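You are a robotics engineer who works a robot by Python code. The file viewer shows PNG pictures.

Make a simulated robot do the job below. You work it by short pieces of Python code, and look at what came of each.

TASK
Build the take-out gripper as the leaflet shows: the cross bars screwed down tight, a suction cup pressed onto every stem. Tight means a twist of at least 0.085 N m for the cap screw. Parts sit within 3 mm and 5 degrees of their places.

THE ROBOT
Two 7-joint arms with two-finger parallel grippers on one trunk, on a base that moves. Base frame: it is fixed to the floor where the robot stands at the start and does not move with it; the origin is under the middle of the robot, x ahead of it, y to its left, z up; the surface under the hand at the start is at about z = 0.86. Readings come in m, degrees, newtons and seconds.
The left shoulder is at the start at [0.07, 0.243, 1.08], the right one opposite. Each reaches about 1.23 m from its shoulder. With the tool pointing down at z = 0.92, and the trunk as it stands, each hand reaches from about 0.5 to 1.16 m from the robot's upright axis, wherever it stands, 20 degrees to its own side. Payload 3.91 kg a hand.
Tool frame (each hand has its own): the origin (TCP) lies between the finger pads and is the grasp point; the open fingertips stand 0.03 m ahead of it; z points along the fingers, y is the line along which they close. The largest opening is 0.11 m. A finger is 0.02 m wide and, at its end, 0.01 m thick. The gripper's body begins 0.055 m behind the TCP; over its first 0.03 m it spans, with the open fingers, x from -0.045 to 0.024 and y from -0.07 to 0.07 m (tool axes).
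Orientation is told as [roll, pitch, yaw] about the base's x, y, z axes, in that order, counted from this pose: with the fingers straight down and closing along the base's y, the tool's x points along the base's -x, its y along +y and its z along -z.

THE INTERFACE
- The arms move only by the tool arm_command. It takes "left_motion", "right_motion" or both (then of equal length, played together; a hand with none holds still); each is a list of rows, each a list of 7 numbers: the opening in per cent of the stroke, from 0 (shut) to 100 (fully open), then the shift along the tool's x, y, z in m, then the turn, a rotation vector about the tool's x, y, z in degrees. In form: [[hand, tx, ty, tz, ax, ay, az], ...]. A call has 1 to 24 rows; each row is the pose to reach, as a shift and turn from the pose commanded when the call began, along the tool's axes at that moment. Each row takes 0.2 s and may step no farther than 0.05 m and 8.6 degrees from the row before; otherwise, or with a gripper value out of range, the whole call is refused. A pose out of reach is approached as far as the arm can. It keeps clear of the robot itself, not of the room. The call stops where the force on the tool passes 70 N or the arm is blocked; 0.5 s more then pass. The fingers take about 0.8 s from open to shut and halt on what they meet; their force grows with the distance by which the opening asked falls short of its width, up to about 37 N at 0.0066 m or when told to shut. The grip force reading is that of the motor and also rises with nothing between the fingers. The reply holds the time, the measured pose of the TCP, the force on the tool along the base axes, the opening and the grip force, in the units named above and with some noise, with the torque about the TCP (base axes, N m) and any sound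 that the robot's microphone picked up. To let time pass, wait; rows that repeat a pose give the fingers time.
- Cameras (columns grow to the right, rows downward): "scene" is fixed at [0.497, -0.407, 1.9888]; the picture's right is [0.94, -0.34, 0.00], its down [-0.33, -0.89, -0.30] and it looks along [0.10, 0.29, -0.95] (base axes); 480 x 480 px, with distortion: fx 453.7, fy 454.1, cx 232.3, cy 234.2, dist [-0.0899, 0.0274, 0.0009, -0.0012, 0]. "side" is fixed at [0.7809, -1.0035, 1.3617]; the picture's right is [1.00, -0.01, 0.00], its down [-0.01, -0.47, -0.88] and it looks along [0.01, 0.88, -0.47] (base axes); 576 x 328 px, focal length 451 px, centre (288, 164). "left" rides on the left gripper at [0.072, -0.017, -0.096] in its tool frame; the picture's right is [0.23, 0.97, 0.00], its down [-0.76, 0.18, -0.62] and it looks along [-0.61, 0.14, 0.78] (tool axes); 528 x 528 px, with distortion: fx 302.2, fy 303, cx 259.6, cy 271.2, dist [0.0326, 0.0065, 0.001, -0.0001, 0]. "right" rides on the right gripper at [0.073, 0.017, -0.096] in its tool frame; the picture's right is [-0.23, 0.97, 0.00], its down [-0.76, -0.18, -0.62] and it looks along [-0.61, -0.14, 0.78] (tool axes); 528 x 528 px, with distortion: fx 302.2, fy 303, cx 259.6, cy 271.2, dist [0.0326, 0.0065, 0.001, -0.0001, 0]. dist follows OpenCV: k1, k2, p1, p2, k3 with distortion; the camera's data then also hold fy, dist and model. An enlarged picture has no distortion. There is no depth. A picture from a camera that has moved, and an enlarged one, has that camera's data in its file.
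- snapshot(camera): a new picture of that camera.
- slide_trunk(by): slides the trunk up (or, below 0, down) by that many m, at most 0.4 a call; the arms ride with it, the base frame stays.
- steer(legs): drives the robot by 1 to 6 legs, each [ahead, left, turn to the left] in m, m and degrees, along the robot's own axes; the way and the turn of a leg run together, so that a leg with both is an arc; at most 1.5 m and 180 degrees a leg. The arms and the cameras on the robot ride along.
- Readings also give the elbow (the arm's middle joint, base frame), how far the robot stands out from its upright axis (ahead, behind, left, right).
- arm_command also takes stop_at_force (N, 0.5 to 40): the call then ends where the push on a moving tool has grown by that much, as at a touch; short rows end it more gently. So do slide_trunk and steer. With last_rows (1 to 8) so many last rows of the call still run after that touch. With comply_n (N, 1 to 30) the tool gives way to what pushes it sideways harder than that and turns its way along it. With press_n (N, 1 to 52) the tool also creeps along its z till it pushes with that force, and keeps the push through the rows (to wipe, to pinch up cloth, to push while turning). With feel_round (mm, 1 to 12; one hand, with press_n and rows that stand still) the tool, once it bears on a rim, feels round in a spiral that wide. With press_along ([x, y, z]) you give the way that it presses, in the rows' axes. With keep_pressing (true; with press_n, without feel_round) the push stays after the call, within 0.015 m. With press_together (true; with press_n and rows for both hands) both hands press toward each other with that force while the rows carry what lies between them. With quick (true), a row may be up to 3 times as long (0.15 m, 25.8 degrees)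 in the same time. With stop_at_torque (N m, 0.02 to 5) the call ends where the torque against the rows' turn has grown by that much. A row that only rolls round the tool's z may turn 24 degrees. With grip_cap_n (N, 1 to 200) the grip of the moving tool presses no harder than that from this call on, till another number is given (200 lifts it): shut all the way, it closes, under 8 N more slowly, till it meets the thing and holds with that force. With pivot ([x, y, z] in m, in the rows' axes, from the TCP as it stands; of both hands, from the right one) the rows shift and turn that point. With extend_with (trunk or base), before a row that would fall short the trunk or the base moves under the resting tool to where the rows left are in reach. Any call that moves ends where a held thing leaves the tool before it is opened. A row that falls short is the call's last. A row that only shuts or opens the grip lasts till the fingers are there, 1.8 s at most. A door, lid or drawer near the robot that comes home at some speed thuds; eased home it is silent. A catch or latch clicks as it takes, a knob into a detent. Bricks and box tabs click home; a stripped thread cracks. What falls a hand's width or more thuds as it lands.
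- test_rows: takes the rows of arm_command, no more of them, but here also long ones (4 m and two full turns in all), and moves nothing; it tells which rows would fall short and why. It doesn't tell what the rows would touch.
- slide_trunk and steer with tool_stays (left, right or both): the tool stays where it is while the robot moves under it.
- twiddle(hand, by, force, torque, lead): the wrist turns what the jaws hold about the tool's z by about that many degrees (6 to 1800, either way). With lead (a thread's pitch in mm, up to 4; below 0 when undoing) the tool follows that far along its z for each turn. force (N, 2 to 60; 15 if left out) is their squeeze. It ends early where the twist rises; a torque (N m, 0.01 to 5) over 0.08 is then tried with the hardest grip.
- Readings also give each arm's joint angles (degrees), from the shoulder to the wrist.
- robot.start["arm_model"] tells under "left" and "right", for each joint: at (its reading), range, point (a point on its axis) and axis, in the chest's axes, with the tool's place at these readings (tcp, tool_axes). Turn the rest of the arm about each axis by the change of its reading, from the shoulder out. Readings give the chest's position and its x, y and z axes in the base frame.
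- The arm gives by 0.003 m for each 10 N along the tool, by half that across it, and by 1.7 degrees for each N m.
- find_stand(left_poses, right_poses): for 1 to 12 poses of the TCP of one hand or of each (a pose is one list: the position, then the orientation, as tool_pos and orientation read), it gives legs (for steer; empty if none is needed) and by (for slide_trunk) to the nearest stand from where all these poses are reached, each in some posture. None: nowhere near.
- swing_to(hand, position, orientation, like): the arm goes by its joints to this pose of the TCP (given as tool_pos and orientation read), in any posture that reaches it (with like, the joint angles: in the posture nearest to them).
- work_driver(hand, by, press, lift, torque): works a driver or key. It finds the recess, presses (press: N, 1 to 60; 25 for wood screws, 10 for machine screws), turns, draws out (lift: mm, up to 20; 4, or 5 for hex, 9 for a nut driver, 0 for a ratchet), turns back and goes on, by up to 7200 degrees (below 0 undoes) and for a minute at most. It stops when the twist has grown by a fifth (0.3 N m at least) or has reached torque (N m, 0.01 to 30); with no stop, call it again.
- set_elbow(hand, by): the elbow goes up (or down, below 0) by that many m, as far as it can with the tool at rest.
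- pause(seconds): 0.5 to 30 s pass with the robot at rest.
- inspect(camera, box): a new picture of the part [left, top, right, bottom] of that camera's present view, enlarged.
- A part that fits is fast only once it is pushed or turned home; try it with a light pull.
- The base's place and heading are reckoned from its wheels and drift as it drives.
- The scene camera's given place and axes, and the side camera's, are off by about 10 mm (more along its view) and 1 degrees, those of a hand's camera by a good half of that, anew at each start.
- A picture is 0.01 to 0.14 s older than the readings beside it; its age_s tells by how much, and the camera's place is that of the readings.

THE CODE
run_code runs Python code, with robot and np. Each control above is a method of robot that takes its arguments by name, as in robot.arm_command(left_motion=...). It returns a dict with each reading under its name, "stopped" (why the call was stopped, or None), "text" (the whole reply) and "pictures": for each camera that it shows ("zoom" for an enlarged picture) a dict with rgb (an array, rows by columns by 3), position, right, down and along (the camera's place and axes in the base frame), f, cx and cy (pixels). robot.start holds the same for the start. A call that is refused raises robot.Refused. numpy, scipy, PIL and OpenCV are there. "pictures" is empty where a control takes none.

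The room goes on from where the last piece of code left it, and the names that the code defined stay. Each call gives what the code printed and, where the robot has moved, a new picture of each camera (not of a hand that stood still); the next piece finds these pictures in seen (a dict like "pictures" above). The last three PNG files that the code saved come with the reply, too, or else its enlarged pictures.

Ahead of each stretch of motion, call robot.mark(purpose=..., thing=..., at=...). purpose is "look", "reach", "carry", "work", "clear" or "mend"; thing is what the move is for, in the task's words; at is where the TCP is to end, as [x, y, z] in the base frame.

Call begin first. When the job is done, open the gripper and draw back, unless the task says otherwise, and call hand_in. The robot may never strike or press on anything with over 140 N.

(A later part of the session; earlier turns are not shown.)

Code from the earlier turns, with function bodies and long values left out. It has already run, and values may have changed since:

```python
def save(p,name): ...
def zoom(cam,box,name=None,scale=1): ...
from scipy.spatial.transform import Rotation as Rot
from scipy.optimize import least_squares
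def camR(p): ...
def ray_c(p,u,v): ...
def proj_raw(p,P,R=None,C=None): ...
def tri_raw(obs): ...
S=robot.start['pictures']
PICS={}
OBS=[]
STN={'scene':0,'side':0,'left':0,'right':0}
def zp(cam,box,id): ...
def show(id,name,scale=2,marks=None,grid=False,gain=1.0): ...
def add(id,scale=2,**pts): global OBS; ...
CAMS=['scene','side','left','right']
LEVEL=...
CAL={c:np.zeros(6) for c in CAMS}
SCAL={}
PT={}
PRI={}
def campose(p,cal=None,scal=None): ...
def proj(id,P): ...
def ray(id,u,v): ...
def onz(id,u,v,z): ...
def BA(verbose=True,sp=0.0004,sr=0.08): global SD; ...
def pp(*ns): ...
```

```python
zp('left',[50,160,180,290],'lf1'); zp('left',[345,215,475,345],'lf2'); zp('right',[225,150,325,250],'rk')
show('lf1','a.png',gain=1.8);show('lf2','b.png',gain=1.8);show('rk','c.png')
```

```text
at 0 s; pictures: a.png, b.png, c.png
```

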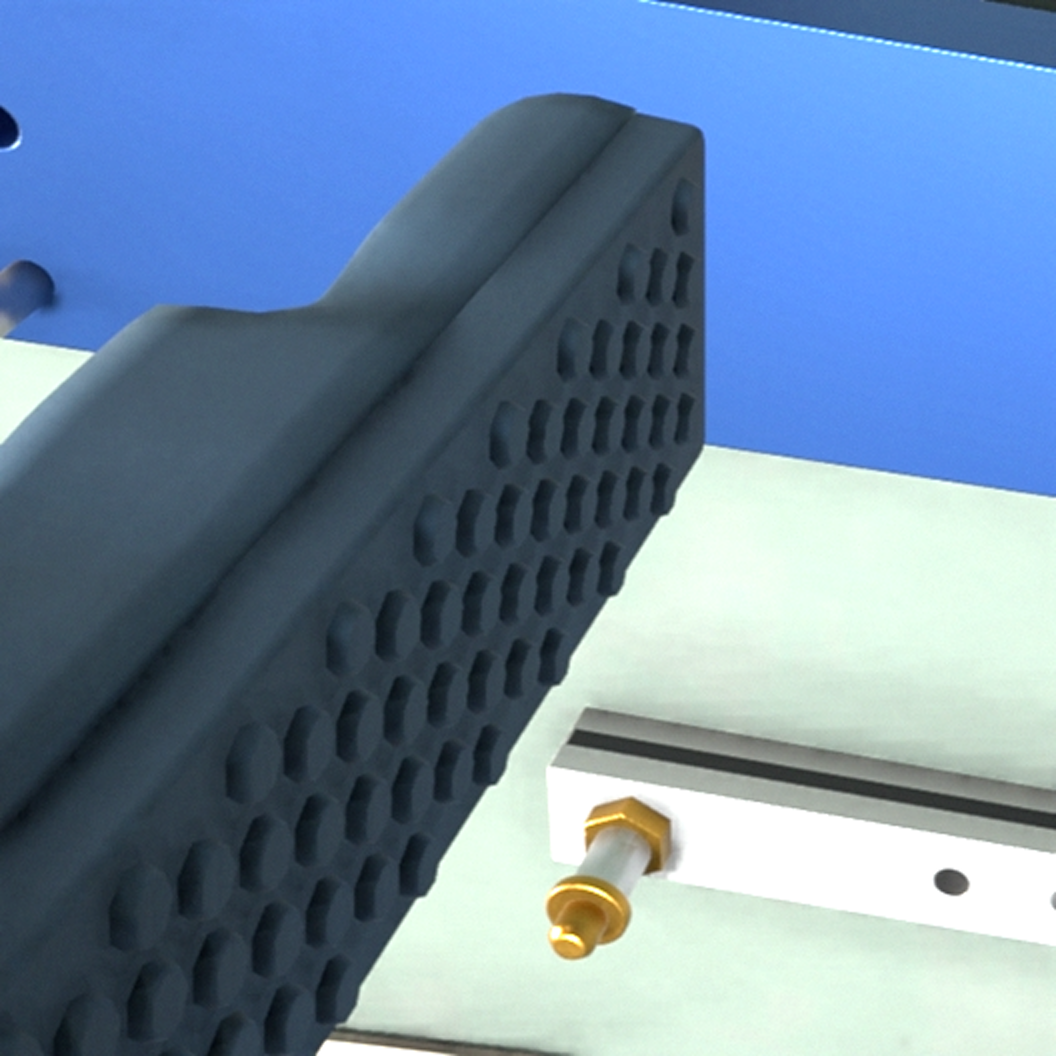

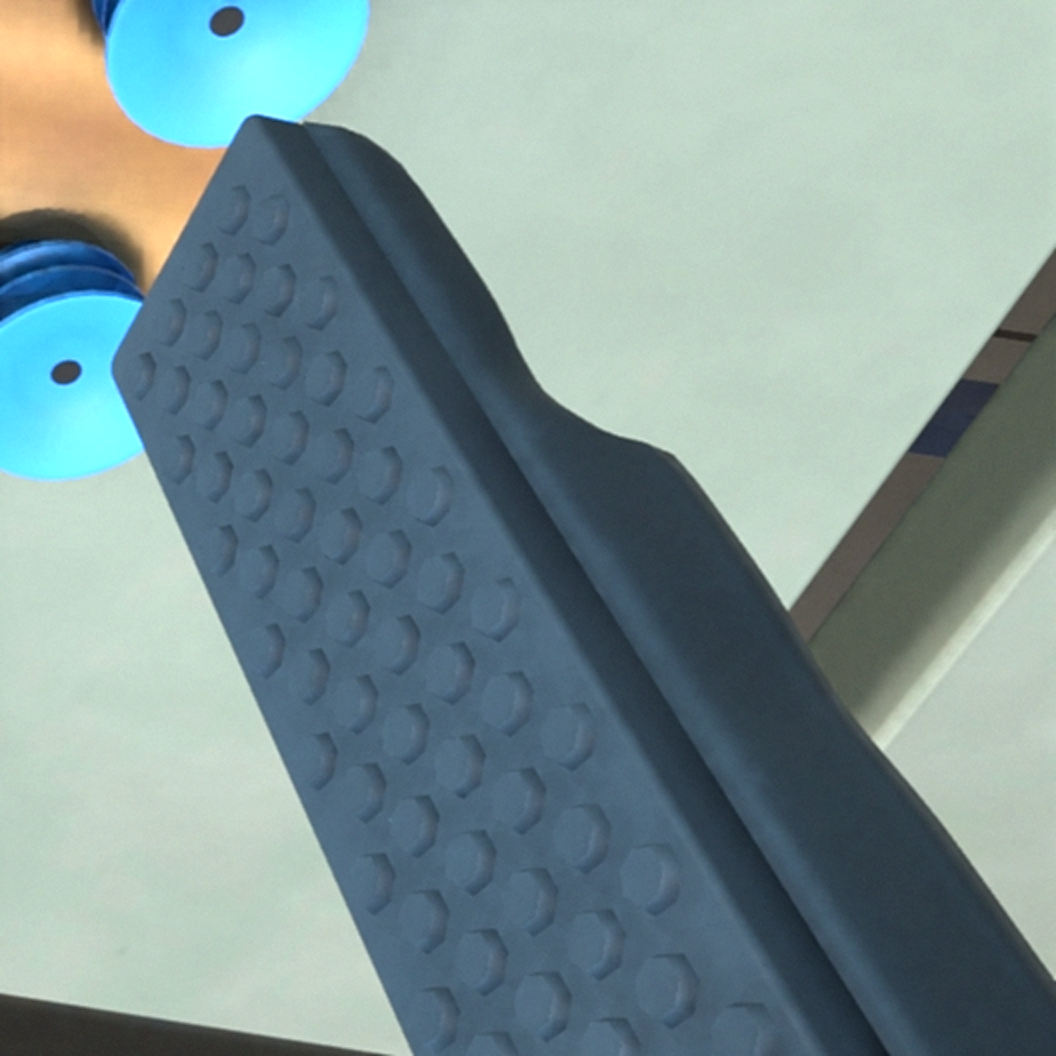

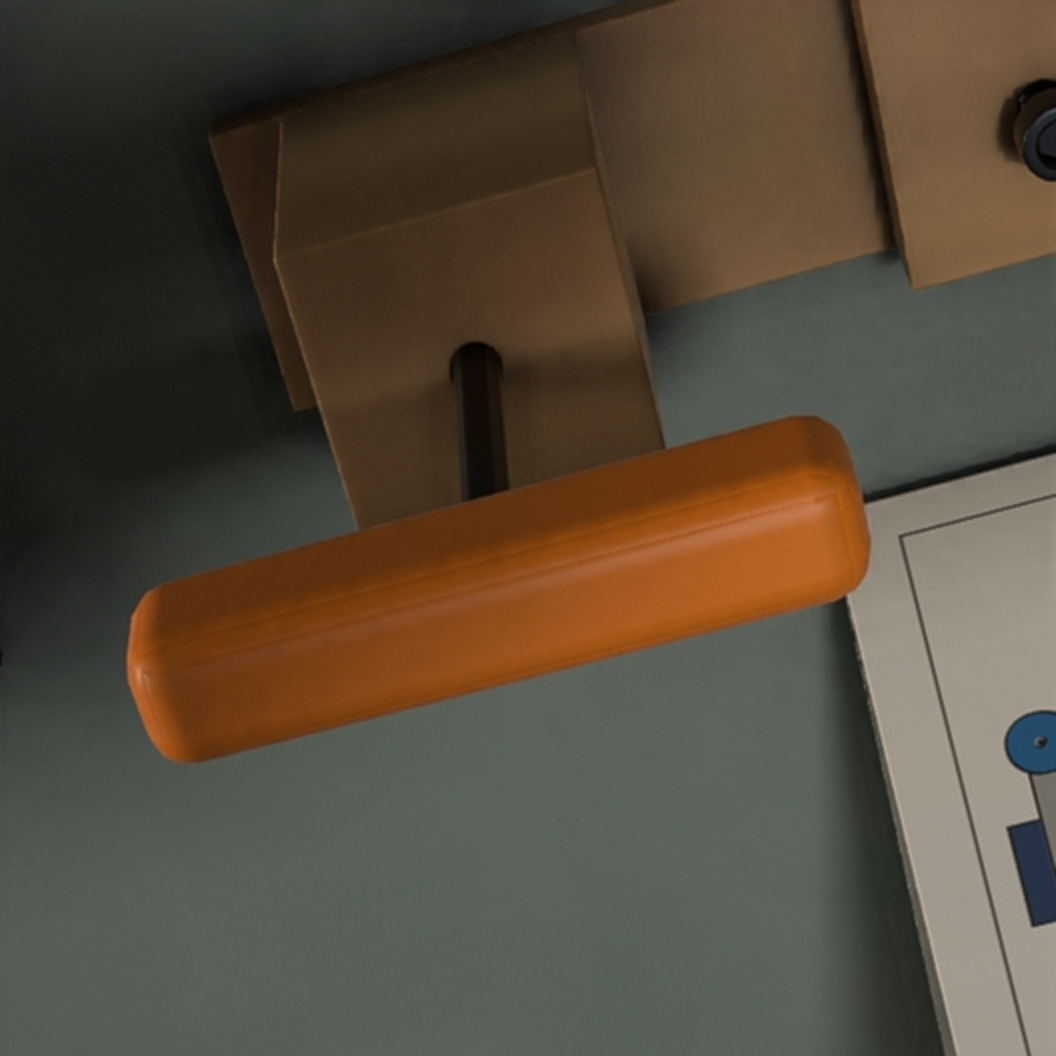

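```python
add('rk',Kh=(476,368),Q1n=(595,169),Q3n=(276,262))
add('sd3',Q1n=(489,550),Q1f=(765,539))
R0=np.diag([-1.,1,-1])
def oriR(o): return Rot.from_euler('xyz',o,degrees=True).as_matrix()@R0
def Rori(R): return Rot.from_matrix(R@R0.T).as_euler('xyz',degrees=True)
def yawR(y): return oriR([0,0,y])
LAST=dict(robot.start)
CMD={h:[np.array(LAST[h+'_tool_pos'],float),oriR(LAST[h+'_orientation']),100.] for h in('left','right')}
TP={(h,0):(CMD[h][0].copy(),CMD[h][1].copy()) for h in('left','right')}
def meas(h): return np.array(LAST[h+'_tool_pos'],float),oriR(LAST[h+'_orientation'])
def toolray(id,u,v):
    C,d=ray(id,u,v); p,R=TP[PICS[id]['stn']]; return R.T@(C-p),R.T@d
def s2(x,scale=2): return (np.array(x)+.5)/scale-.5
for id,uv,y in [('lf1',(704,128),-.055),('lf1',(704,452),-.055),('lf2',(252,113),.055),('lf2',(110,368),.055)]:
    C,d=toolray(id,*s2(uv)); print(id,C+d*(y-C[1])/d[1])
def path(h,wps,vmax=0.04,wmax=7.5,blend=0.03,n=None,grip=None,ease=True):
    """wps: list of (pos,R or yaw or None). rounded polyline with eased timing -> list of (pos,R,open)"""
    p0,Rs,g0=CMD[h]; P=[p0]; Rr=[Rs]
    for w in wps:
        P.append(np.array(w[0],float)); r=w[1]
        Rr.append(Rr[-1] if r is None else (yawR(r) if np.isscalar(r) else r))
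    # dense polyline, parameter = rows needed
    dp=[];dr=[]
    rv=[np.zeros(3)]+[Rot.from_matrix(Rs.T@r).as_rotvec() for r in Rr[1:]]
    X=[np.r_[p/vmax,np.degrees(r)/wmax] for p,r in zip(P,rv)]
    pts=[X[0]]
    for i in range(1,len(X)-1):
        a,b,c=X[i-1],X[i],X[i+1]; la=np.linalg.norm((b-a)[:3])*vmax; lc=np.linalg.norm((c-b)[:3])*vmax
        bl=wps[i-1][2] if len(wps[i-1])>2 else blend
        s=b+(a-b)*min(0.5,bl/max(la,1e-6)); e=b+(c-b)*min(0.5,bl/max(lc,1e-6))
        for t in np.linspace(0,1,21): pts.append((1-t)**2*s+2*t*(1-t)*b+t*t*e)
    pts.append(X[-1]); pts=np.array(pts); d=np.diff(pts,axis=0)
    L=np.r_[0,np.cumsum(np.maximum(np.linalg.norm(d[:,:3],axis=1),np.linalg.norm(d[:,3:],axis=1))+1e-9)]
    if n is None: n=int(np.ceil(L[-1]+(2 if ease else 0)))
    n=max(n,1)
    if ease and n>=3:
        w=np.ones(n); w[0]=.4; w[-1]=.3
        if n>=5: w[1]=.8; w[-2]=.65
    else: w=np.ones(n)
    s=np.cumsum(w)/w.sum()*L[-1]; out=[]
    g1=g0 if grip is None else grip
    for k,sk in enumerate(s):
        x=np.array([np.interp(sk,L,pts[:,j]) for j in range(6)])
        if isinstance(g1,tuple): gg=g0+(g1[0]-g0)*np.clip(((k+1)/n-g1[1])/(g1[2]-g1[1]),0,1)
        else: gg=g0+(g1-g0)*min(1,(k+1)/max(1,n*0.7))
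        out.append((x[:3]*vmax,Rs@Rot.from_rotvec(np.radians(x[3:]*wmax)).as_matrix(),gg))
    return out
def torows(h,pl):
    p0,Rs,_=CMD[h]
    return [[float(np.clip(g,0,100))]+list(map(float,Rs.T@(p-p0)))+list(map(float,np.degrees(Rot.from_matrix(Rs.T@R).as_rotvec()))) for p,R,g in pl]
LOG=[]
def took(r,hands,quiet=False):
    global LAST
    LAST={**LAST,**r}; LOG.append({k:v for k,v in r.items() if k!='pictures'})
    for h in ('left','right'):
        STN[h]+=1; TP[(h,STN[h])]=meas(h)
    if not quiet:
        print('t',r.get('time_s'),'stopped',r['stopped'])
        for h in hands:
            print(h,'pos',r[h+'_tool_pos'],'ori',r[h+'_orientation'],'F',r[h+'_ft_force'],'T',r[h+'_wrist_torque'],'w',r[h+'_width'],'gf',r[h+'_gripper_force'],'q',r[h+'_joint angles'])
            print('   cmd',CMD[h][0],np.round(Rori(CMD[h][1]),2),'meas-cmd mm',np.round((meas(h)[0]-CMD[h][0])*1000,1))
        ex=[l for l in r['text'].split('\n') if not any(l.startswith(k) for k in('left_','right_','time_s','trunk travel','robot x','stands out','chest '))]
        if ex: print('   |',' | '.join(ex))
def run(h,pl,sync=None,**kw):
    r=robot.arm_command(**{h+'_motion':torows(h,pl)},**kw)
    CMD[h]=[pl[-1][0].copy(),pl[-1][1].copy(),pl[-1][2]]
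    if sync or (sync is None and r['stopped']):
        CMD[h][0]=np.array(r[h+'_tool_pos'],float)
    took(r,[h]); return r
def test(h,pl):
    r=robot.test_rows(**{h+'_motion':torows(h,pl)}); print(len(pl),r['text'])
def pct(w): return w/0.11*100
BA(False); pp('Kh','Q1n')
pl=path('left',[([0.8407,0.166,0.965],-89.6)],grip=pct(0.045)); test('left',pl)
test('left',[(np.array([0.8407,0.166,0.893]),yawR(-89.6),40),(np.array([0.689,0.183,0.96]),yawR(3.3),40)])
test('right',[(np.array([0.695,-0.419,0.893]),yawR(5.3),40),(np.array([0.6985,0.023,0.96]),yawR(3.3),40),(np.array([0.854,-0.5,0.893]),yawR(9.3),40),(np.array([0.689,0.183,0.97]),yawR(3.3),40)])
```

```text
lf1 [ 0.0134 -0.055   0.0285]
lf1 [-0.0056 -0.055   0.0283]
lf2 [0.0126 0.055  0.0292]
lf2 [-0.0067  0.055   0.0294]
Kh [ 0.8949 -0.3939  0.9119] [3.5 3.6 4.4]
Q1n [ 0.8738 -0.3753  0.9123] [3.5 3.5 4.4]
14 every row is in reach
2 every row is in reach
4 every row is in reach
at 0 s; pictures: scene, side
```

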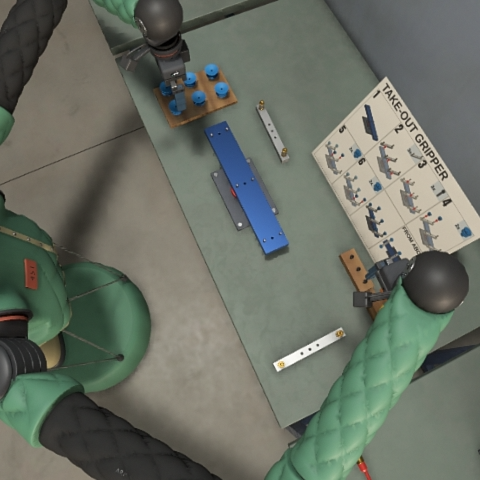

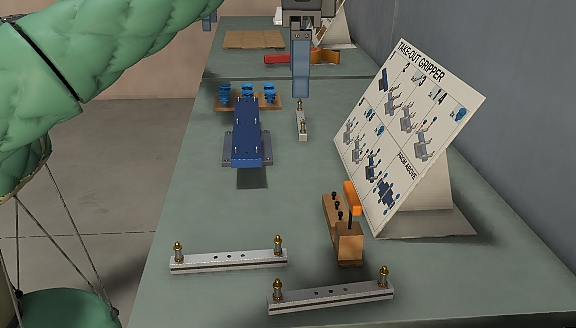

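```python
def finger(id,key,uv,xs,ys,w,sig=0.0006):
    p,R=TP[PICS[id]['stn']]
    n='F%s_%s'%(id,key); PRI[n]=(p+R@np.array([xs*0.0097,ys*w/2,0.0297]),[sig]*3); PT.pop(n,None); add(id,**{n:uv})
finger('lf1','a',(704,128),1,-1,.11);finger('lf1','b',(704,452),-1,-1,.11);finger('lf2','a',(252,113),1,1,.11);finger('lf2','b',(110,368),-1,1,.11)
zp('right',[70,215,200,345],'rf1'); zp('right',[340,160,470,290],'rf2'); show('rf1','a.png',gain=1.8); show('rf2','b.png',gain=1.8)
print('leaflet',tri_raw([(S['scene'],313,152),(S['side'],333,139)]),tri_raw([(S['scene'],386,77),(S['side'],401,39)]))
BA(); pp('Ah1','As0','As2')
a=PT['Ah1']
robot.mark(purpose='reach',thing='cross bar (left one on the bench)',at=[float(a[0]),float(a[1]),0.893])
r=run('left',path('left',[([a[0]-0.02,a[1]+0.005,1.02],-80),([a[0],a[1],0.955],-89.6)],grip=pct(0.045)))
print(r['text'])
```

```text
leaflet (array([0.9149, 0.0808, 0.859 ]), [array([-0.4,  0.2]), array([ 0.4, -0.2])]) (array([1.0647, 0.0932, 1.116 ]), [array([ 1.1, -0.5]), array([-1. ,  0.5])])
cost 30.5 nres 415 npar 233
scene [  1.9   2.6 -10.2] [0.04 0.39 0.97] sd [2.7 2.6 4.9] [0.09 0.11 0.17]
side [-2.4  5.9  2.5] [ 0.26  0.63 -0.09] sd [3.8 2.8 6.2] [0.03 0.15 0.09]
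left [-2.1  3.9  0.4] [0.14 0.79 0.02] sd [0.6 0.6 0.9] [0.12 0.17 0.16]
right [4.8 0.3 3.2] [-0.1   0.32 -0.27] sd [3.1 2.1 1.7] [0.17 0.19 0.17]
big []
{'beam': np.float64(0.9262), 'dow': np.float64(0.9402), 'bolt': np.float64(0.8718), 'bar': np.float64(0.876), 'stem': np.float64(0.9112), 'cup': np.float64(0.8989), 'scr': np.float64(0.8928), 'W': np.float64(0.8776)}
Ah1 [0.8437 0.1665 0.876 ] [1.8 1.  2.2]
As0 [0.8427 0.2467 0.9112] [1.8 1.  2.1]
As2 [0.8436 0.086  0.9111] [1.8 1.2 2.1]
t 4.2 stopped None
left pos [0.8426, 0.1661, 0.9555] ori [-0.4, 0.1, -89.4] F [-0.7, 0.1, -0.1] T [-0.01, -0.03, 0.0] w 0.0448 gf 0.0 q [92.2, 38.5, -85.0, 93.1, 91.9, -96.2, -34.8]
   cmd [0.8437 0.1665 0.955 ] [  0.    0.  -89.6] meas-cmd mm [-1.1 -0.4  0.5]
   | left joints allow a turn about the tool's z of: [130.0, -210.0]
time_s: 4.2
left_tool_pos: [0.8426, 0.1661, 0.9555]
left_orientation: [-0.4, 0.1, -89.4]
left_ft_force: [-0.7, 0.1, -0.1]
left_wrist_torque: [-0.01, -0.03, 0.0]
left_width: 0.0448
left_gripper_force: 0.0
left_joint angles: [92.2, 38.5, -85.0, 93.1, 91.9, -96.2, -34.8]
left_elbow: [0.5139, 0.5476, 1.0971]
right_tool_pos: [0.8081, -0.395, 1.1954]
right_orientation: [0.0, 0.0, 0.0]
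right_ft_force: [-0.3, 0.0, 0.3]
right_wrist_torque: [-0.02, -0.01, -0.01]
right_width: 0.11
right_gripper_force: 0.1
right_joint angles: [103.2, 51.5, -74.4, 87.3, -82.6, 115.7, -141.4]
right_elbow: [0.4212, -0.6459, 1.1683]
left joints allow a turn about the tool's z of: [130.0, -210.0]
trunk travel left (down, up): [-0.525, 0.415]
robot x, y, heading: [0.0053, 0.0004, 0.1]
stands out: [0.903, 0.27, 0.635, 0.736]
chest position: [0.0114, -0.0027, 1.0779]
chest axes: [[0.9999, 0.0, -0.0105], [0.0, 1.0, 0.0012], [0.0105, -0.0012, 0.9999]]
at 4 s; pictures: scene, left, side, a.png, b.png
```

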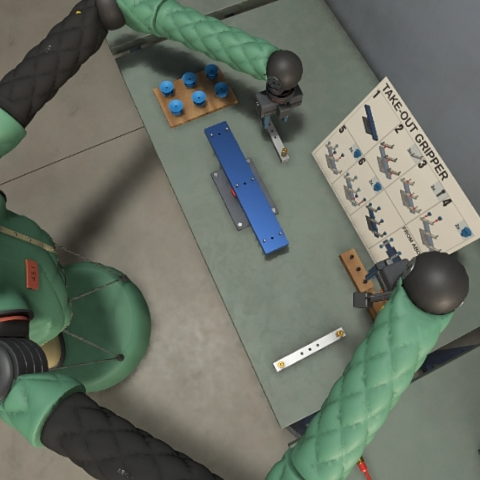

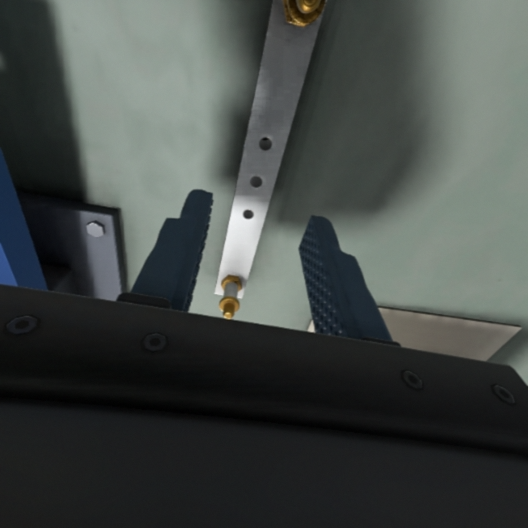

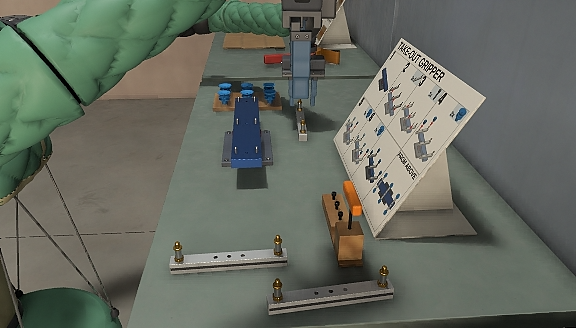

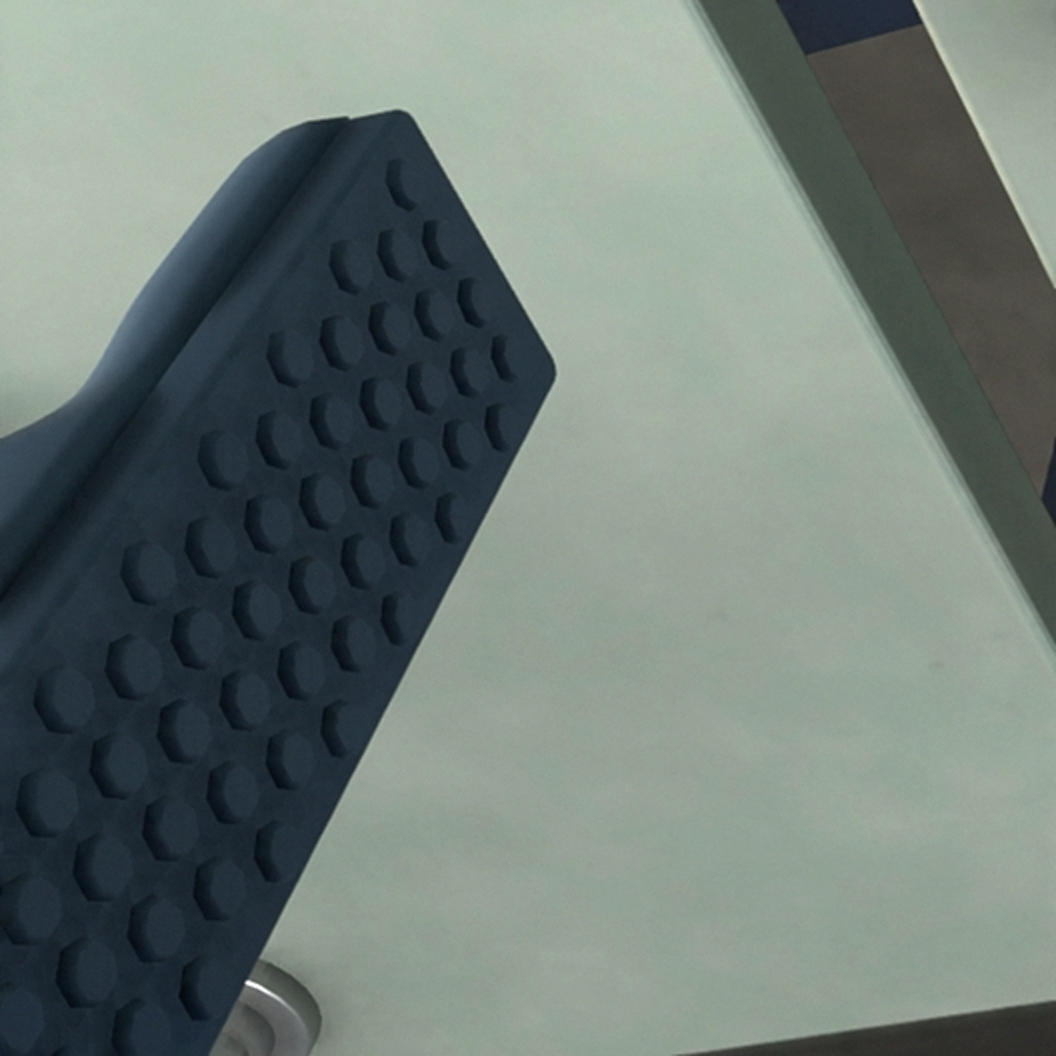

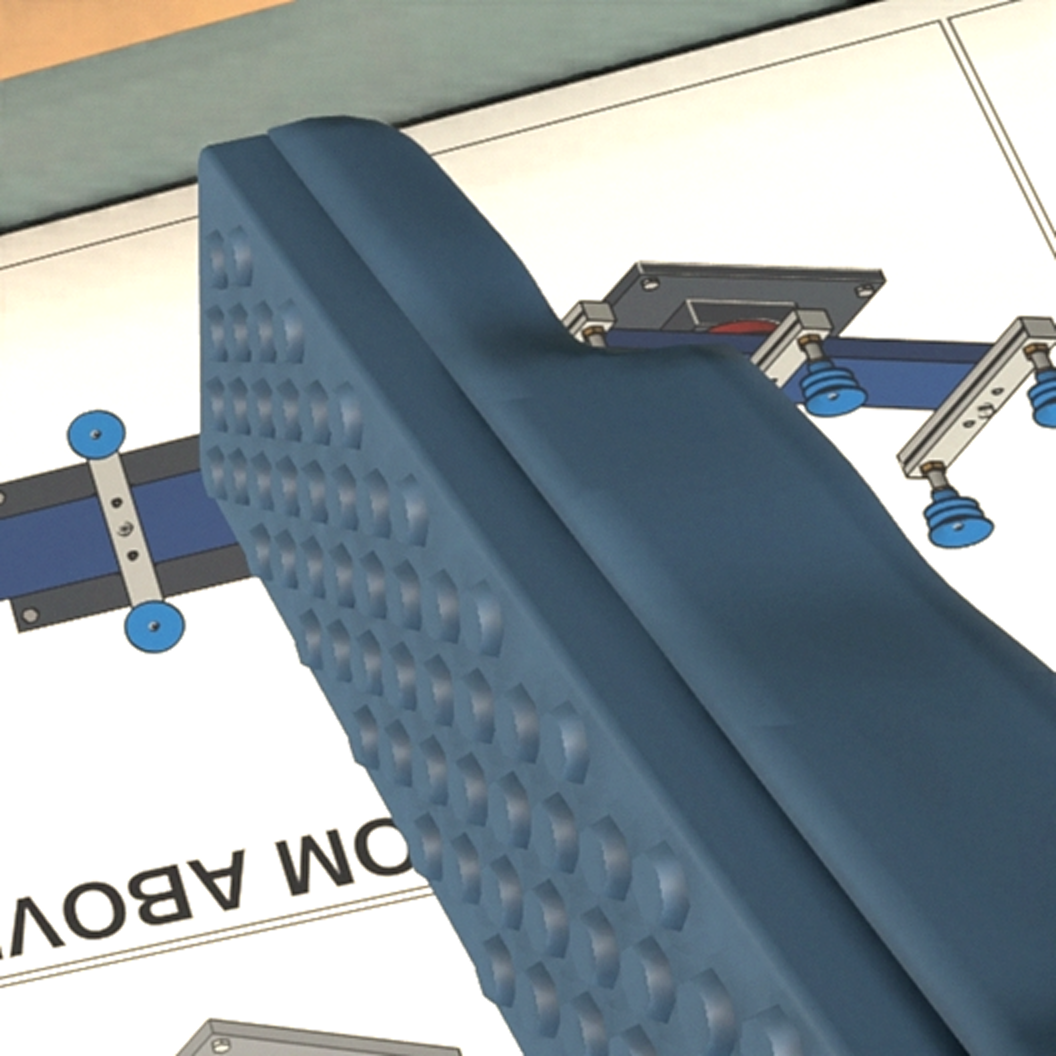

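```python
finger('rf1','a',(407,108),1,-1,.11);finger('rf1','b',(558,372),-1,-1,.11);finger('rf2','a',(199,147),1,1,.11);finger('rf2','b',(202,484),-1,1,.11)
def marks(id,names=None):
    out=[]; H,W=PICS[id]['rgb'].shape[:2]
    for n in (names or PT):
        if n[0]=='F' or n not in PT: continue
        u,v=proj(id,PT[n])
        if 0<=u<W and 0<=v<H: out.append((n,u,v))
    return out
zp('left',[165,125,365,325],'l5'); zp('left',[60,180,150,270],'l6'); zp('left',[255,0,345,90],'l7')
for k,f in zip(['l5','l6','l7'],'abc'):
    show(k,f+'.png',gain=1.4); print(k,[(n,round(2*u+.5),round(2*v+.5)) for n,u,v in marks(k)])
p=PICS['l5']; tp,tR=meas('left'); print(tR.T@(p['position']-tp), tR.T@p['_R'])
p=PICS['l1']; tp,tR=TP[('left',0)]; print(tR.T@(p['position']-tp), tR.T@p['_R'])
```

```text
l5 [('Ac2f', 432, 901), ('Ac2n', 291, 877), ('Ah0', 568, 94), ('Ah1', 518, 291), ('Ah2', 474, 461), ('As2', 364, 992)]
l6 [('Bo1f', 495, 574)]
l7 []
[ 0.0722 -0.0178 -0.0963] [[ 0.2253 -0.7619 -0.6072]
 [ 0.9743  0.1754  0.1414]
 [-0.0012 -0.6235  0.7818]]
[ 0.072  -0.0166 -0.0947] [[ 0.228  -0.7635 -0.6042]
 [ 0.9737  0.1773  0.1434]
 [-0.0023 -0.621   0.7838]]
at 4 s; pictures: a.png, b.png, c.png
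```

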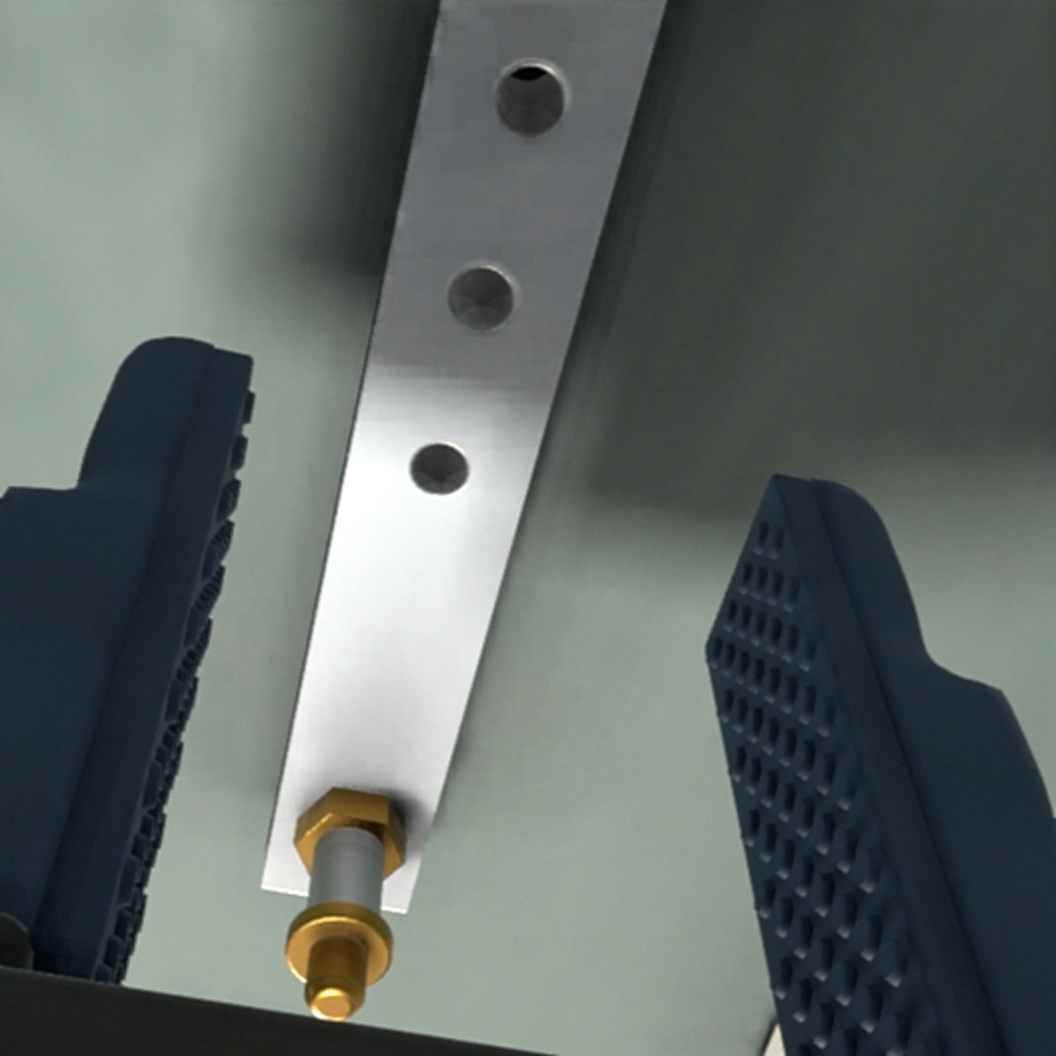

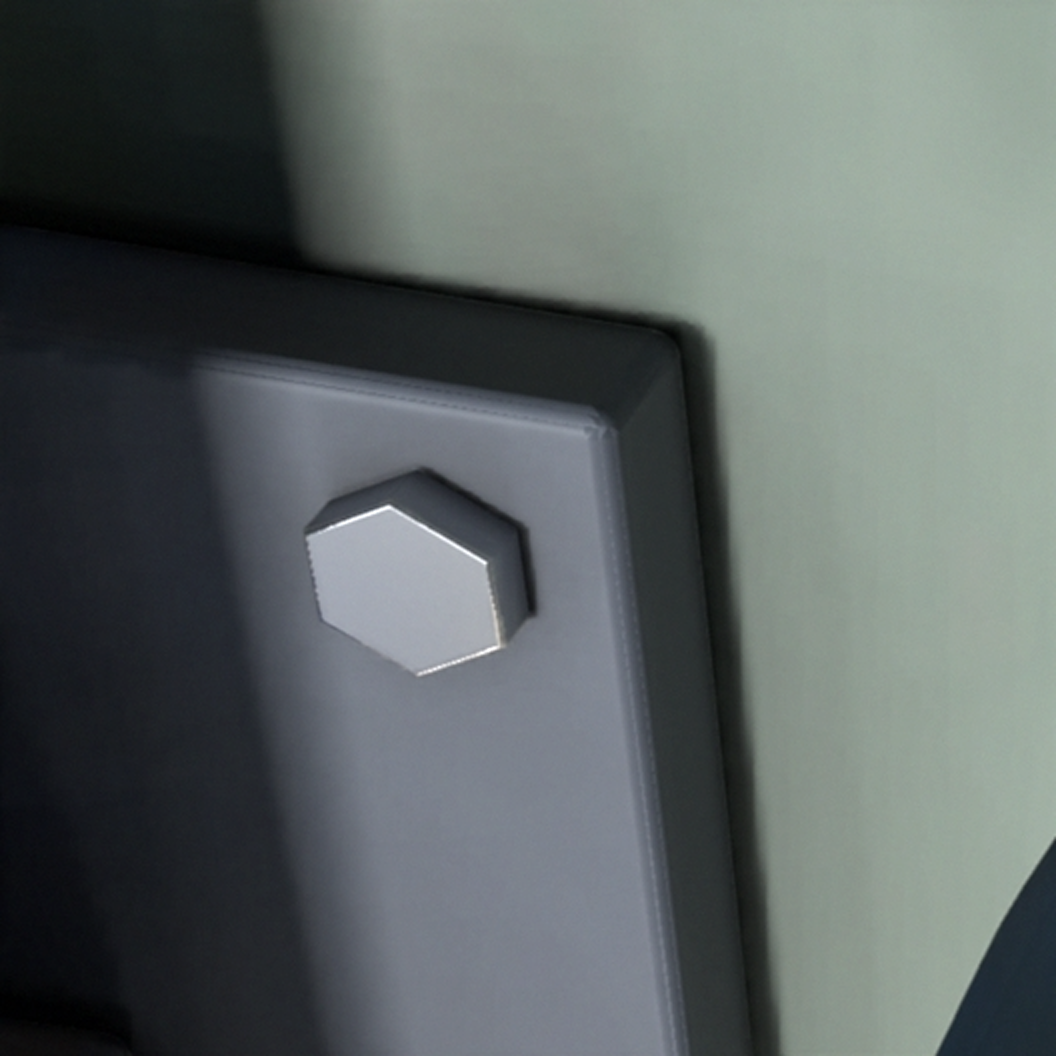

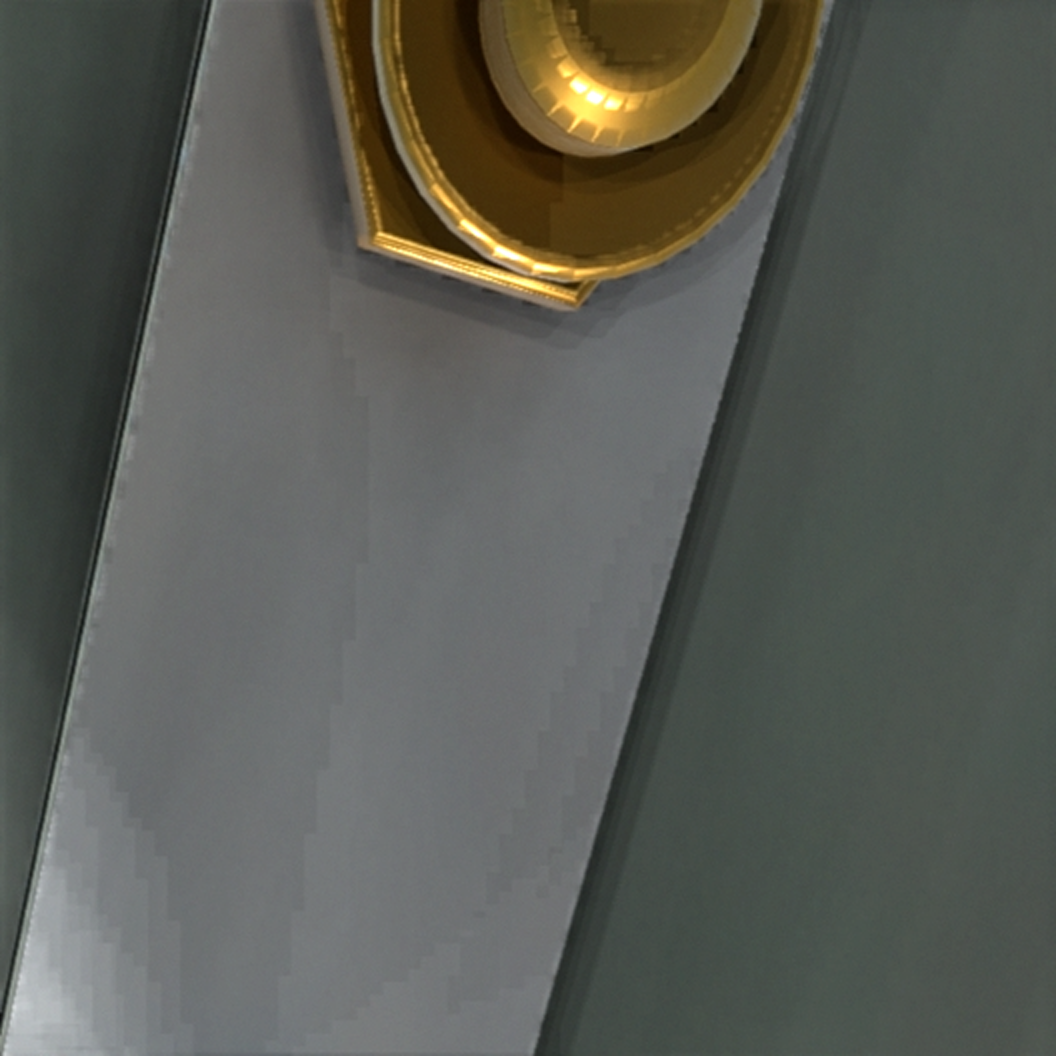

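```python
add('l5',Ah0=(532,98),Ah1=(482.5,297),Ah2=(440,468),As2=(333,1004),Ac2n=(261,888),Ac2f=(407,913))
add('l6',Bo1f=(403,591))
MS={'left':[],'right':[]}; CP={}
def note_mount(h,p,tp,tR):
    MS[h].append((tR.T@(np.array(p['position'])-tp),tR.T@camR(p)))
for h in MS: note_mount(h,S[h],*TP[(h,0)]); CP[(h,0)]=(np.array(S[h]['position']),camR(S[h]))
def mount(h):
    Mx=np.diag([1,-1,1.]); o='left' if h=='right' else 'right'; Fx=np.diag([-1,1,1.])
    ps=[m[0] for m in MS[h]]+[Mx@m[0] for m in MS[o]]; Rs=[m[1] for m in MS[h]]+[Mx@m[1]@Fx for m in MS[o]]
    return np.mean(ps,0),Rot.from_matrix(np.array(Rs)).mean().as_matrix()
def stand():
    for h in MS:
        p=robot.snapshot(camera=h)['pictures'][h]; note_mount(h,p,*meas(h)); CP[(h,STN[h])]=(np.array(p['position']),camR(p))
def tool_at(stn):
    mp,mR=mount(stn[0]); C,Rc=CP[stn]; R=Rc@mR.T; return C-R@mp,R
def tool(h): return tool_at((h,STN[h]))
stand()
for h in MS:
    for m in MS[h]: print(h,m[0],m[1][:,0],m[1][:,2])
FING=[('lf1','a',(704,128),1,-1,.11),('lf1','b',(704,452),-1,-1,.11),('lf2','a',(252,113),1,1,.11),('lf2','b',(110,368),-1,1,.11),
 ('rf1','a',(407,108),1,-1,.11),('rf1','b',(558,372),-1,-1,.11),('rf2','a',(199,147),1,1,.11),('rf2','b',(202,484),-1,1,.11),
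 ('l5','a',(253,356),1,-1,.045),('l5','b',(775,473),1,1,.045),('l5','c',(705,652),-1,1,.045)]
def refing():
    for s in CP: TP[s]=tool_at(s)
    for id,key,uv,xs,ys,w in FING: finger(id,key,uv,xs,ys,w+0.0008,sig=0.0005)
refing(); BA(sp=0.0002,sr=0.03); pp('Ah0','Ah1','Ah2','As0','As2','H1','H2','H3','D1n','D1f')
print(np.linalg.norm(PT['As0']-PT['As2']),np.linalg.norm(PT['H1']-PT['H3']),tool('left')[0],Rori(tool('left')[1]))
for id,key,uv,xs,ys,w in FING:
    n='F%s_%s'%(id,key); p,R=TP[PICS[id]['stn']]; print(n,R.T@(PT[n]-p))
print({k:np.round(np.r_[v[:3]*1000,np.degrees(v[3:])],2) for k,v in SCAL.items()})
```

```text
left [ 0.072  -0.0166 -0.0947] [ 0.228   0.9737 -0.0023] [-0.6042  0.1434  0.7838]
left [ 0.0722 -0.0178 -0.0963] [ 0.2253  0.9743 -0.0012] [-0.6072  0.1414  0.7818]
right [ 0.0714  0.017  -0.0952] [-0.2259  0.9741  0.0005] [-0.6068 -0.1412  0.7822]
right [ 0.0731  0.0183 -0.0961] [-0.2283  0.9736 -0.0003] [-0.6059 -0.1418  0.7828]
cost 49.5 nres 470 npar 260
scene [ 2.4 -3.  -6.7] [-0.12  0.31  0.77] sd [1.8 1.6 1.1] [0.07 0.08 0.07]
side [-0.   1.6  9.2] [ 0.26  0.41 -0.19] sd [1.5 0.8 1.3] [0.03 0.07 0.05]
left [-0.7  3.6 -0.1] [ 0.17  0.73 -0.22] sd [0.4 0.3 0.5] [0.07 0.07 0.07]
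right [6.8 2.6 3. ] [ 0.25  0.66 -0.37] sd [0.6 0.5 0.6] [0.14 0.14 0.07]
big []
{'beam': np.float64(0.9294), 'dow': np.float64(0.9433), 'bolt': np.float64(0.8755), 'bar': np.float64(0.8796), 'stem': np.float64(0.9146), 'cup': np.float64(0.9026), 'scr': np.float64(0.8964), 'W': np.float64(0.8811)}
Ah0 [0.8403 0.1892 0.8796] [0.3 0.3 0.6]
Ah1 [0.8405 0.1672 0.8797] [0.3 0.3 0.6]
Ah2 [0.8407 0.1453 0.8797] [0.3 0.3 0.6]
As0 [0.8393 0.2469 0.9146] [0.4 0.4 0.6]
As2 [0.841  0.0874 0.9145] [0.3 0.4 0.6]
H1 [0.6902 0.1841 0.9295] [0.3 0.3 0.5]
H2 [0.7    0.0246 0.9295] [0.3 0.3 0.5]
H3 [ 0.7099 -0.1347  0.9294] [0.4 0.5 0.5]
D1n [0.668  0.1827 0.9433] [0.3 0.3 0.5]
D1f [0.712  0.1854 0.9433] [0.3 0.3 0.5]
0.15947118219316486 0.31936026142552615 [0.8422 0.1659 0.9563] [ -0.3682   0.0278 -89.4912]
Flf1_a [ 0.0099 -0.0557  0.0297]
Flf1_b [-0.0096 -0.0558  0.0297]
Flf2_a [0.0098 0.0555 0.0297]
Flf2_b [-0.0096  0.0554  0.0297]
Frf1_a [ 0.01   -0.0554  0.0298]
Frf1_b [-0.0093 -0.0555  0.0298]
Frf2_a [0.01   0.056  0.0297]
Frf2_b [-0.0099  0.0559  0.0294]
Fl5_a [ 0.01   -0.0231  0.0298]
Fl5_b [0.01   0.0233 0.0297]
Fl5_c [-0.0096  0.0233  0.0296]
{('left', 0): array([-0.11,  0.08, -0.24, -0.01, -0.02, -0.  ]), ('right', 0): array([ 0.01,  0.01,  0.  ,  0.  ,  0.  , -0.  ]), ('left', 1): array([ 0.11, -0.07,  0.24,  0.01,  0.02,  0.  ])}
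at 4 s; pictures: none, as the robot has not moved
```

```python
import inspect as _i
DIST=[('As0','As2',.16),('Bs0','Bs2',.16),('Cs0','Cs2',.16),('H1','H2',.16),('H2','H3',.16),('D1n','D1f',.044),('D2n','D2f',.044),('D3n','D3f',.044)]
def BA(verbose=True,sp=0.00025,sr=0.03):
    global SD
    names=sorted({o[1] for o in OBS})
    cnt={n:len({PICS[o[0]]['stn'] for o in OBS if o[1]==n}) for n in names}
    lev={n:g for g,l in LEVEL.items() for n in l}
    names=[n for n in names if cnt[n]>=2 or n in lev or n in PRI]
    obs=[o for o in OBS if o[1] in names]
    stns=sorted({PICS[o[0]]['stn'] for o in obs if PICS[o[0]]['cam'] in('left','right')})
    for n in names:
        if n not in PT:
            oo=[(PICS[o[0]],o[2],o[3]) for o in obs if o[1]==n]
            if n in PRI: PT[n]=np.array(PRI[n][0],float)
            elif cnt[n]>=2: PT[n]=tri_raw(oo)[0]
            else:
                o=[o for o in obs if o[1]==n][0]; zz=[PT[m][2] for m in LEVEL[lev[n]] if m in PT]; PT[n]=onz(o[0],o[2],o[3],np.mean(zz) if zz else 0.94)
    groups=[g for g in LEVEL if any(n in names for n in LEVEL[g])]
    x0=np.concatenate([CAL[c] for c in CAMS]+[SCAL.get(s,np.zeros(6)) for s in stns]+[PT[n] for n in names]+[[np.mean([PT[n][2] for n in LEVEL[g] if n in names]) for g in groups]])
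    ni={n:i for i,n in enumerate(names)}; o1=24; o2=24+6*len(stns); o3=o2+3*len(names)
    byp={}
    for o in obs: byp.setdefault(o[0],[]).append(o)
    byp={k:(np.array([ni[o[1]] for o in v]),np.array([[o[2],o[3]] for o in v]),v) for k,v in byp.items()}
    pn=[n for n in PRI if n in ni]; pi=np.array([ni[n] for n in pn]); px=np.array([PRI[n][0] for n in pn]); ps=np.array([PRI[n][1] for n in pn])
    gi_=np.array([(ni[n],gi) for gi,g in enumerate(groups) for n in LEVEL[g] if n in ni])
    di=[(ni[a],ni[b],d) for a,b,d in DIST if a in ni and b in ni]; da=np.array([d[0] for d in di]); db=np.array([d[1] for d in di]); dl=np.array([d[2] for d in di])
    sc_=np.array([.007,.007,.012,.012,.012,.012]*2+[.004,.004,.006,.008,.008,.008]*2)
    cache={}
    def f(x,det=False):
        P=x[o2:o3].reshape(-1,3); res=[]; dd=[]
        for id,(ii,uv,v) in byp.items():
            p=PICS[id]; ci=CAMS.index(p['cam'])
            sc=x[o1+6*stns.index(p['stn']):][:6] if p['stn'] in stns else np.zeros(6)
            key=(x[6*ci:6*ci+6]+sc).tobytes()
            if cache.get(id,(None,))[0]!=key: cache[id]=(key,campose(p,x[6*ci:6*ci+6],sc))
            R,C=cache[id][1]; q=(P[ii]-C)@R
            e=q[:,:2]*(p['f']/q[:,2:])+[p['cx'],p['cy']]-uv
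            sig=np.sqrt(0.6**2+(0.00008*p['f']/q[:,2])**2)[:,None]
            res.append((e/sig).ravel())
            if det: dd+=[(o[0],o[1],np.round(ee,1),np.abs(ee/s).max()) for o,ee,s in zip(v,e,sig)]
        if det: return dd
        res.append(x[:24]/sc_)
        res.append((x[o1:o2].reshape(-1,6)/np.array([sp]*3+[np.radians(sr)]*3)).ravel())
        res.append((P[gi_[:,0],2]-x[o3+gi_[:,1]])/0.00015)
        res.append(((P[pi]-px)/ps).ravel())
        res.append((np.linalg.norm(P[da]-P[db],axis=1)-dl)/0.0001)
        return np.concatenate(res)
    sol=least_squares(f,x0,loss='soft_l1',f_scale=2,x_scale=1e-3,max_nfev=12); x=sol.x
    for ci,c in enumerate(CAMS): CAL[c]=x[6*ci:6*ci+6]
    for i,s in enumerate(stns): SCAL[s]=x[o1+6*i:o1+6*i+6]
    for n in names: PT[n]=x[o2+3*ni[n]:o2+3*ni[n]+3]
    cov=np.linalg.inv(sol.jac.T@sol.jac); sd=np.sqrt(np.diag(cov))
    SD={n:sd[o2+3*ni[n]:o2+3*ni[n]+3] for n in names}
    if verbose:
        print('cost',round(sol.cost,1),'nres',len(sol.fun),'npar',len(x))
        for ci,c in enumerate(CAMS): print(c,np.round(CAL[c][:3]*1000,1),np.round(np.degrees(CAL[c][3:]),2),'sd',np.round(sd[6*ci:6*ci+3]*1000,1),np.round(np.degrees(sd[6*ci+3:6*ci+6]),2))
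        print('big',[d[:3] for d in f(x,True) if d[3]>2.2])
        print({g:float(round(x[o3+i],4)) for i,g in enumerate(groups)})
        print({k:np.round(np.r_[v[:3]*1000,np.degrees(v[3:])],2).tolist() for k,v in SCAL.items() if np.abs(v[:3]).max()>0.0003})
BA(); pp('Ah1','H1')
print('bar bottom',onz('sd2',*s2((1005,302)),0.86), 'height:',[ (z,np.round(2*proj('sd2',[PT['Ac2n'][0],PT['Ac2n'][1],PT['Ac2n'][2]-z])+.5)) for z in(.015,.016,.018,.02)])
```

```text
cost 50.5 nres 478 npar 260
scene [ 3.1 -2.  -7.6] [-0.1   0.28  0.77] sd [1.6 1.4 0.8] [0.07 0.08 0.07]
side [0.2 2.3 7.9] [ 0.26  0.41 -0.18] sd [1.5 0.7 0.8] [0.02 0.07 0.05]
left [-0.7  3.6 -0.2] [ 0.21  0.75 -0.21] sd [0.4 0.3 0.6] [0.07 0.07 0.07]
right [7.1 2.5 2.9] [ 0.22  0.56 -0.42] sd [0.5 0.5 0.6] [0.13 0.12 0.07]
big []
{'beam': 0.929, 'dow': 0.9429, 'bolt': 0.875, 'bar': 0.8791, 'stem': 0.9141, 'cup': 0.9022, 'scr': 0.8958, 'W': 0.8806}
{('left', 0): [-0.16, 0.13, -0.42, -0.01, -0.02, -0.0], ('left', 1): [0.16, -0.12, 0.42, 0.01, 0.02, 0.0]}
Ah1 [0.8407 0.1671 0.8792] [0.3 0.3 0.5]
H1 [0.6902 0.1841 0.9291] [0.3 0.3 0.5]
bar bottom [0.8312 0.0713 0.86  ] height: [(0.015, array([1003.,  283.])), (0.016, array([1003.,  287.])), (0.018, array([1003.,  296.])), (0.02, array([1002.,  304.]))]
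at 4 s; pictures: none, as the robot has not moved
```

```python
a=PT['Ah1'].copy()
robot.mark(purpose='reach',thing='cross bar (left one on the bench)',at=[float(a[0]),float(a[1]),0.895])
off=CMD['left'][0]-tool('left')[0]; print(off)
pl=path('left',[([a[0]+off[0]*.7,a[1]+off[1]*.7,0.8945],oriR([0.25,0,-89.5]))],vmax=0.02,grip=pct(0.034))
pl+=[(pl[-1][0],pl[-1][1],0)]
r=run('left',pl); stand(); print(tool('left')[0],Rori(tool('left')[1]))
```

```text
[ 0.0015  0.0006 -0.0013]
t 6.4 stopped None
left pos [0.8406, 0.1668, 0.8941] ori [0.2, 0.1, -89.6] F [-0.2, -0.7, 1.4] T [-0.13, -0.01, 0.0] w 0.0213 gf 36.4 q [88.3, 39.1, -85.9, 94.3, 88.3, -92.8, -34.5]
   cmd [0.8417 0.1675 0.8945] [  0.25   0.   -89.5 ] meas-cmd mm [-1.1 -0.7 -0.4]
   | left joints allow a turn about the tool's z of: [130.0, -200.0]
[0.8404 0.1681 0.8939] [  0.1438   0.1073 -89.494 ]
at 6 s; pictures: scene, left, side
```

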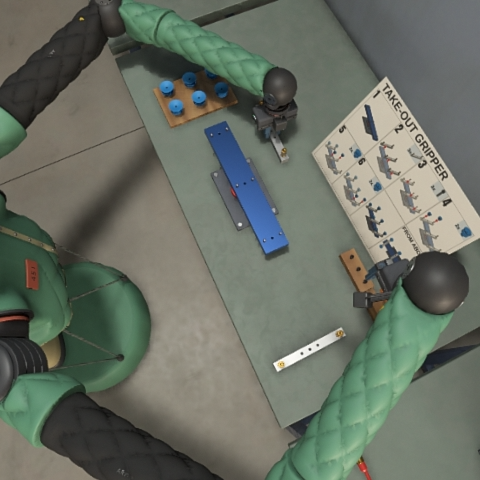

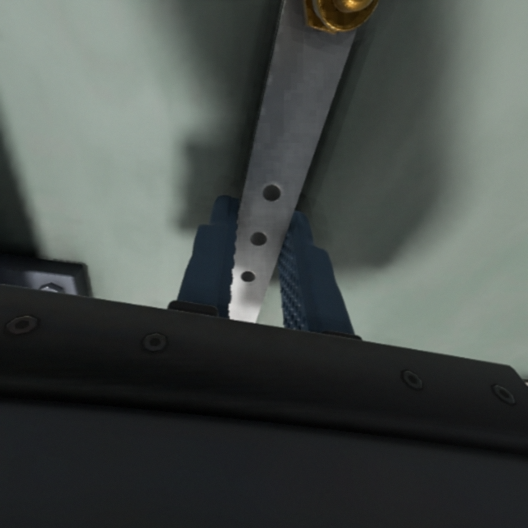

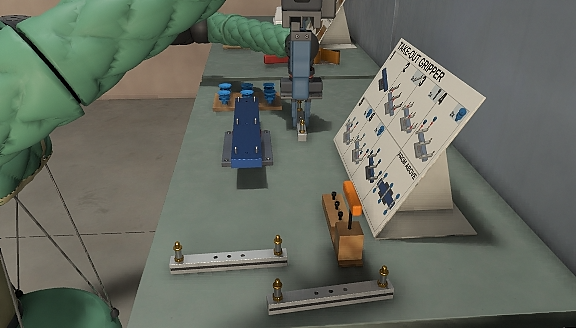

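```python
zp('left',[200,165,330,295],'l8'); zp('side',[255,95,351,150],'sd6')
show('l8','a.png',gain=1.6); show('sd6','b.png',gain=1.3)
for k in ['l8','sd6']: print(k,[(n,round(2*u+.5),round(2*v+.5)) for n,u,v in marks(k)])
for h in MS:
    for m in MS[h]: print(h,m[0],m[1][:,0],m[1][:,2])
print([CP[('right',i)][0] for i in range(3)],[l['right_tool_pos'] for l in LOG])
```

```text
l8 [('Ah0', 583, 262), ('Ah1', 476, 631), ('Ah2', 389, 933)]
sd6 [('Ac0f', 574, 160), ('Ac0n', 489, 160), ('Ac2f', 626, 470), ('Ac2n', 527, 471), ('Ah0', 549, 269), ('Ah1', 554, 305), ('Ah2', 559, 341), ('As0', 538, 46), ('As2', 575, 296), ('Bo1f', 132, 427), ('D2f', 8, 279), ('D3f', 22, 617), ('K1f', 39, 31)]
left [ 0.072  -0.0166 -0.0947] [ 0.228   0.9737 -0.0023] [-0.6042  0.1434  0.7838]
left [ 0.0722 -0.0178 -0.0963] [ 0.2253  0.9743 -0.0012] [-0.6072  0.1414  0.7818]
left [ 0.0739 -0.0179 -0.0954] [0.2293 0.9733 0.0004] [-0.6055  0.1423  0.783 ]
right [ 0.0714  0.017  -0.0952] [-0.2259  0.9741  0.0005] [-0.6068 -0.1412  0.7822]
right [ 0.0731  0.0183 -0.0961] [-0.2283  0.9736 -0.0003] [-0.6059 -0.1418  0.7828]
right [ 0.0732  0.0183 -0.0962] [-0.2283  0.9736 -0.0003] [-0.6058 -0.1418  0.7829]
[array([ 0.7364, -0.3766,  1.2911]), array([ 0.735 , -0.3767,  1.2915]), array([ 0.7351, -0.3768,  1.2914])] [[0.8081, -0.395, 1.1954], [0.8083, -0.3951, 1.1952]]
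at 6 s; pictures: a.png, b.png
```

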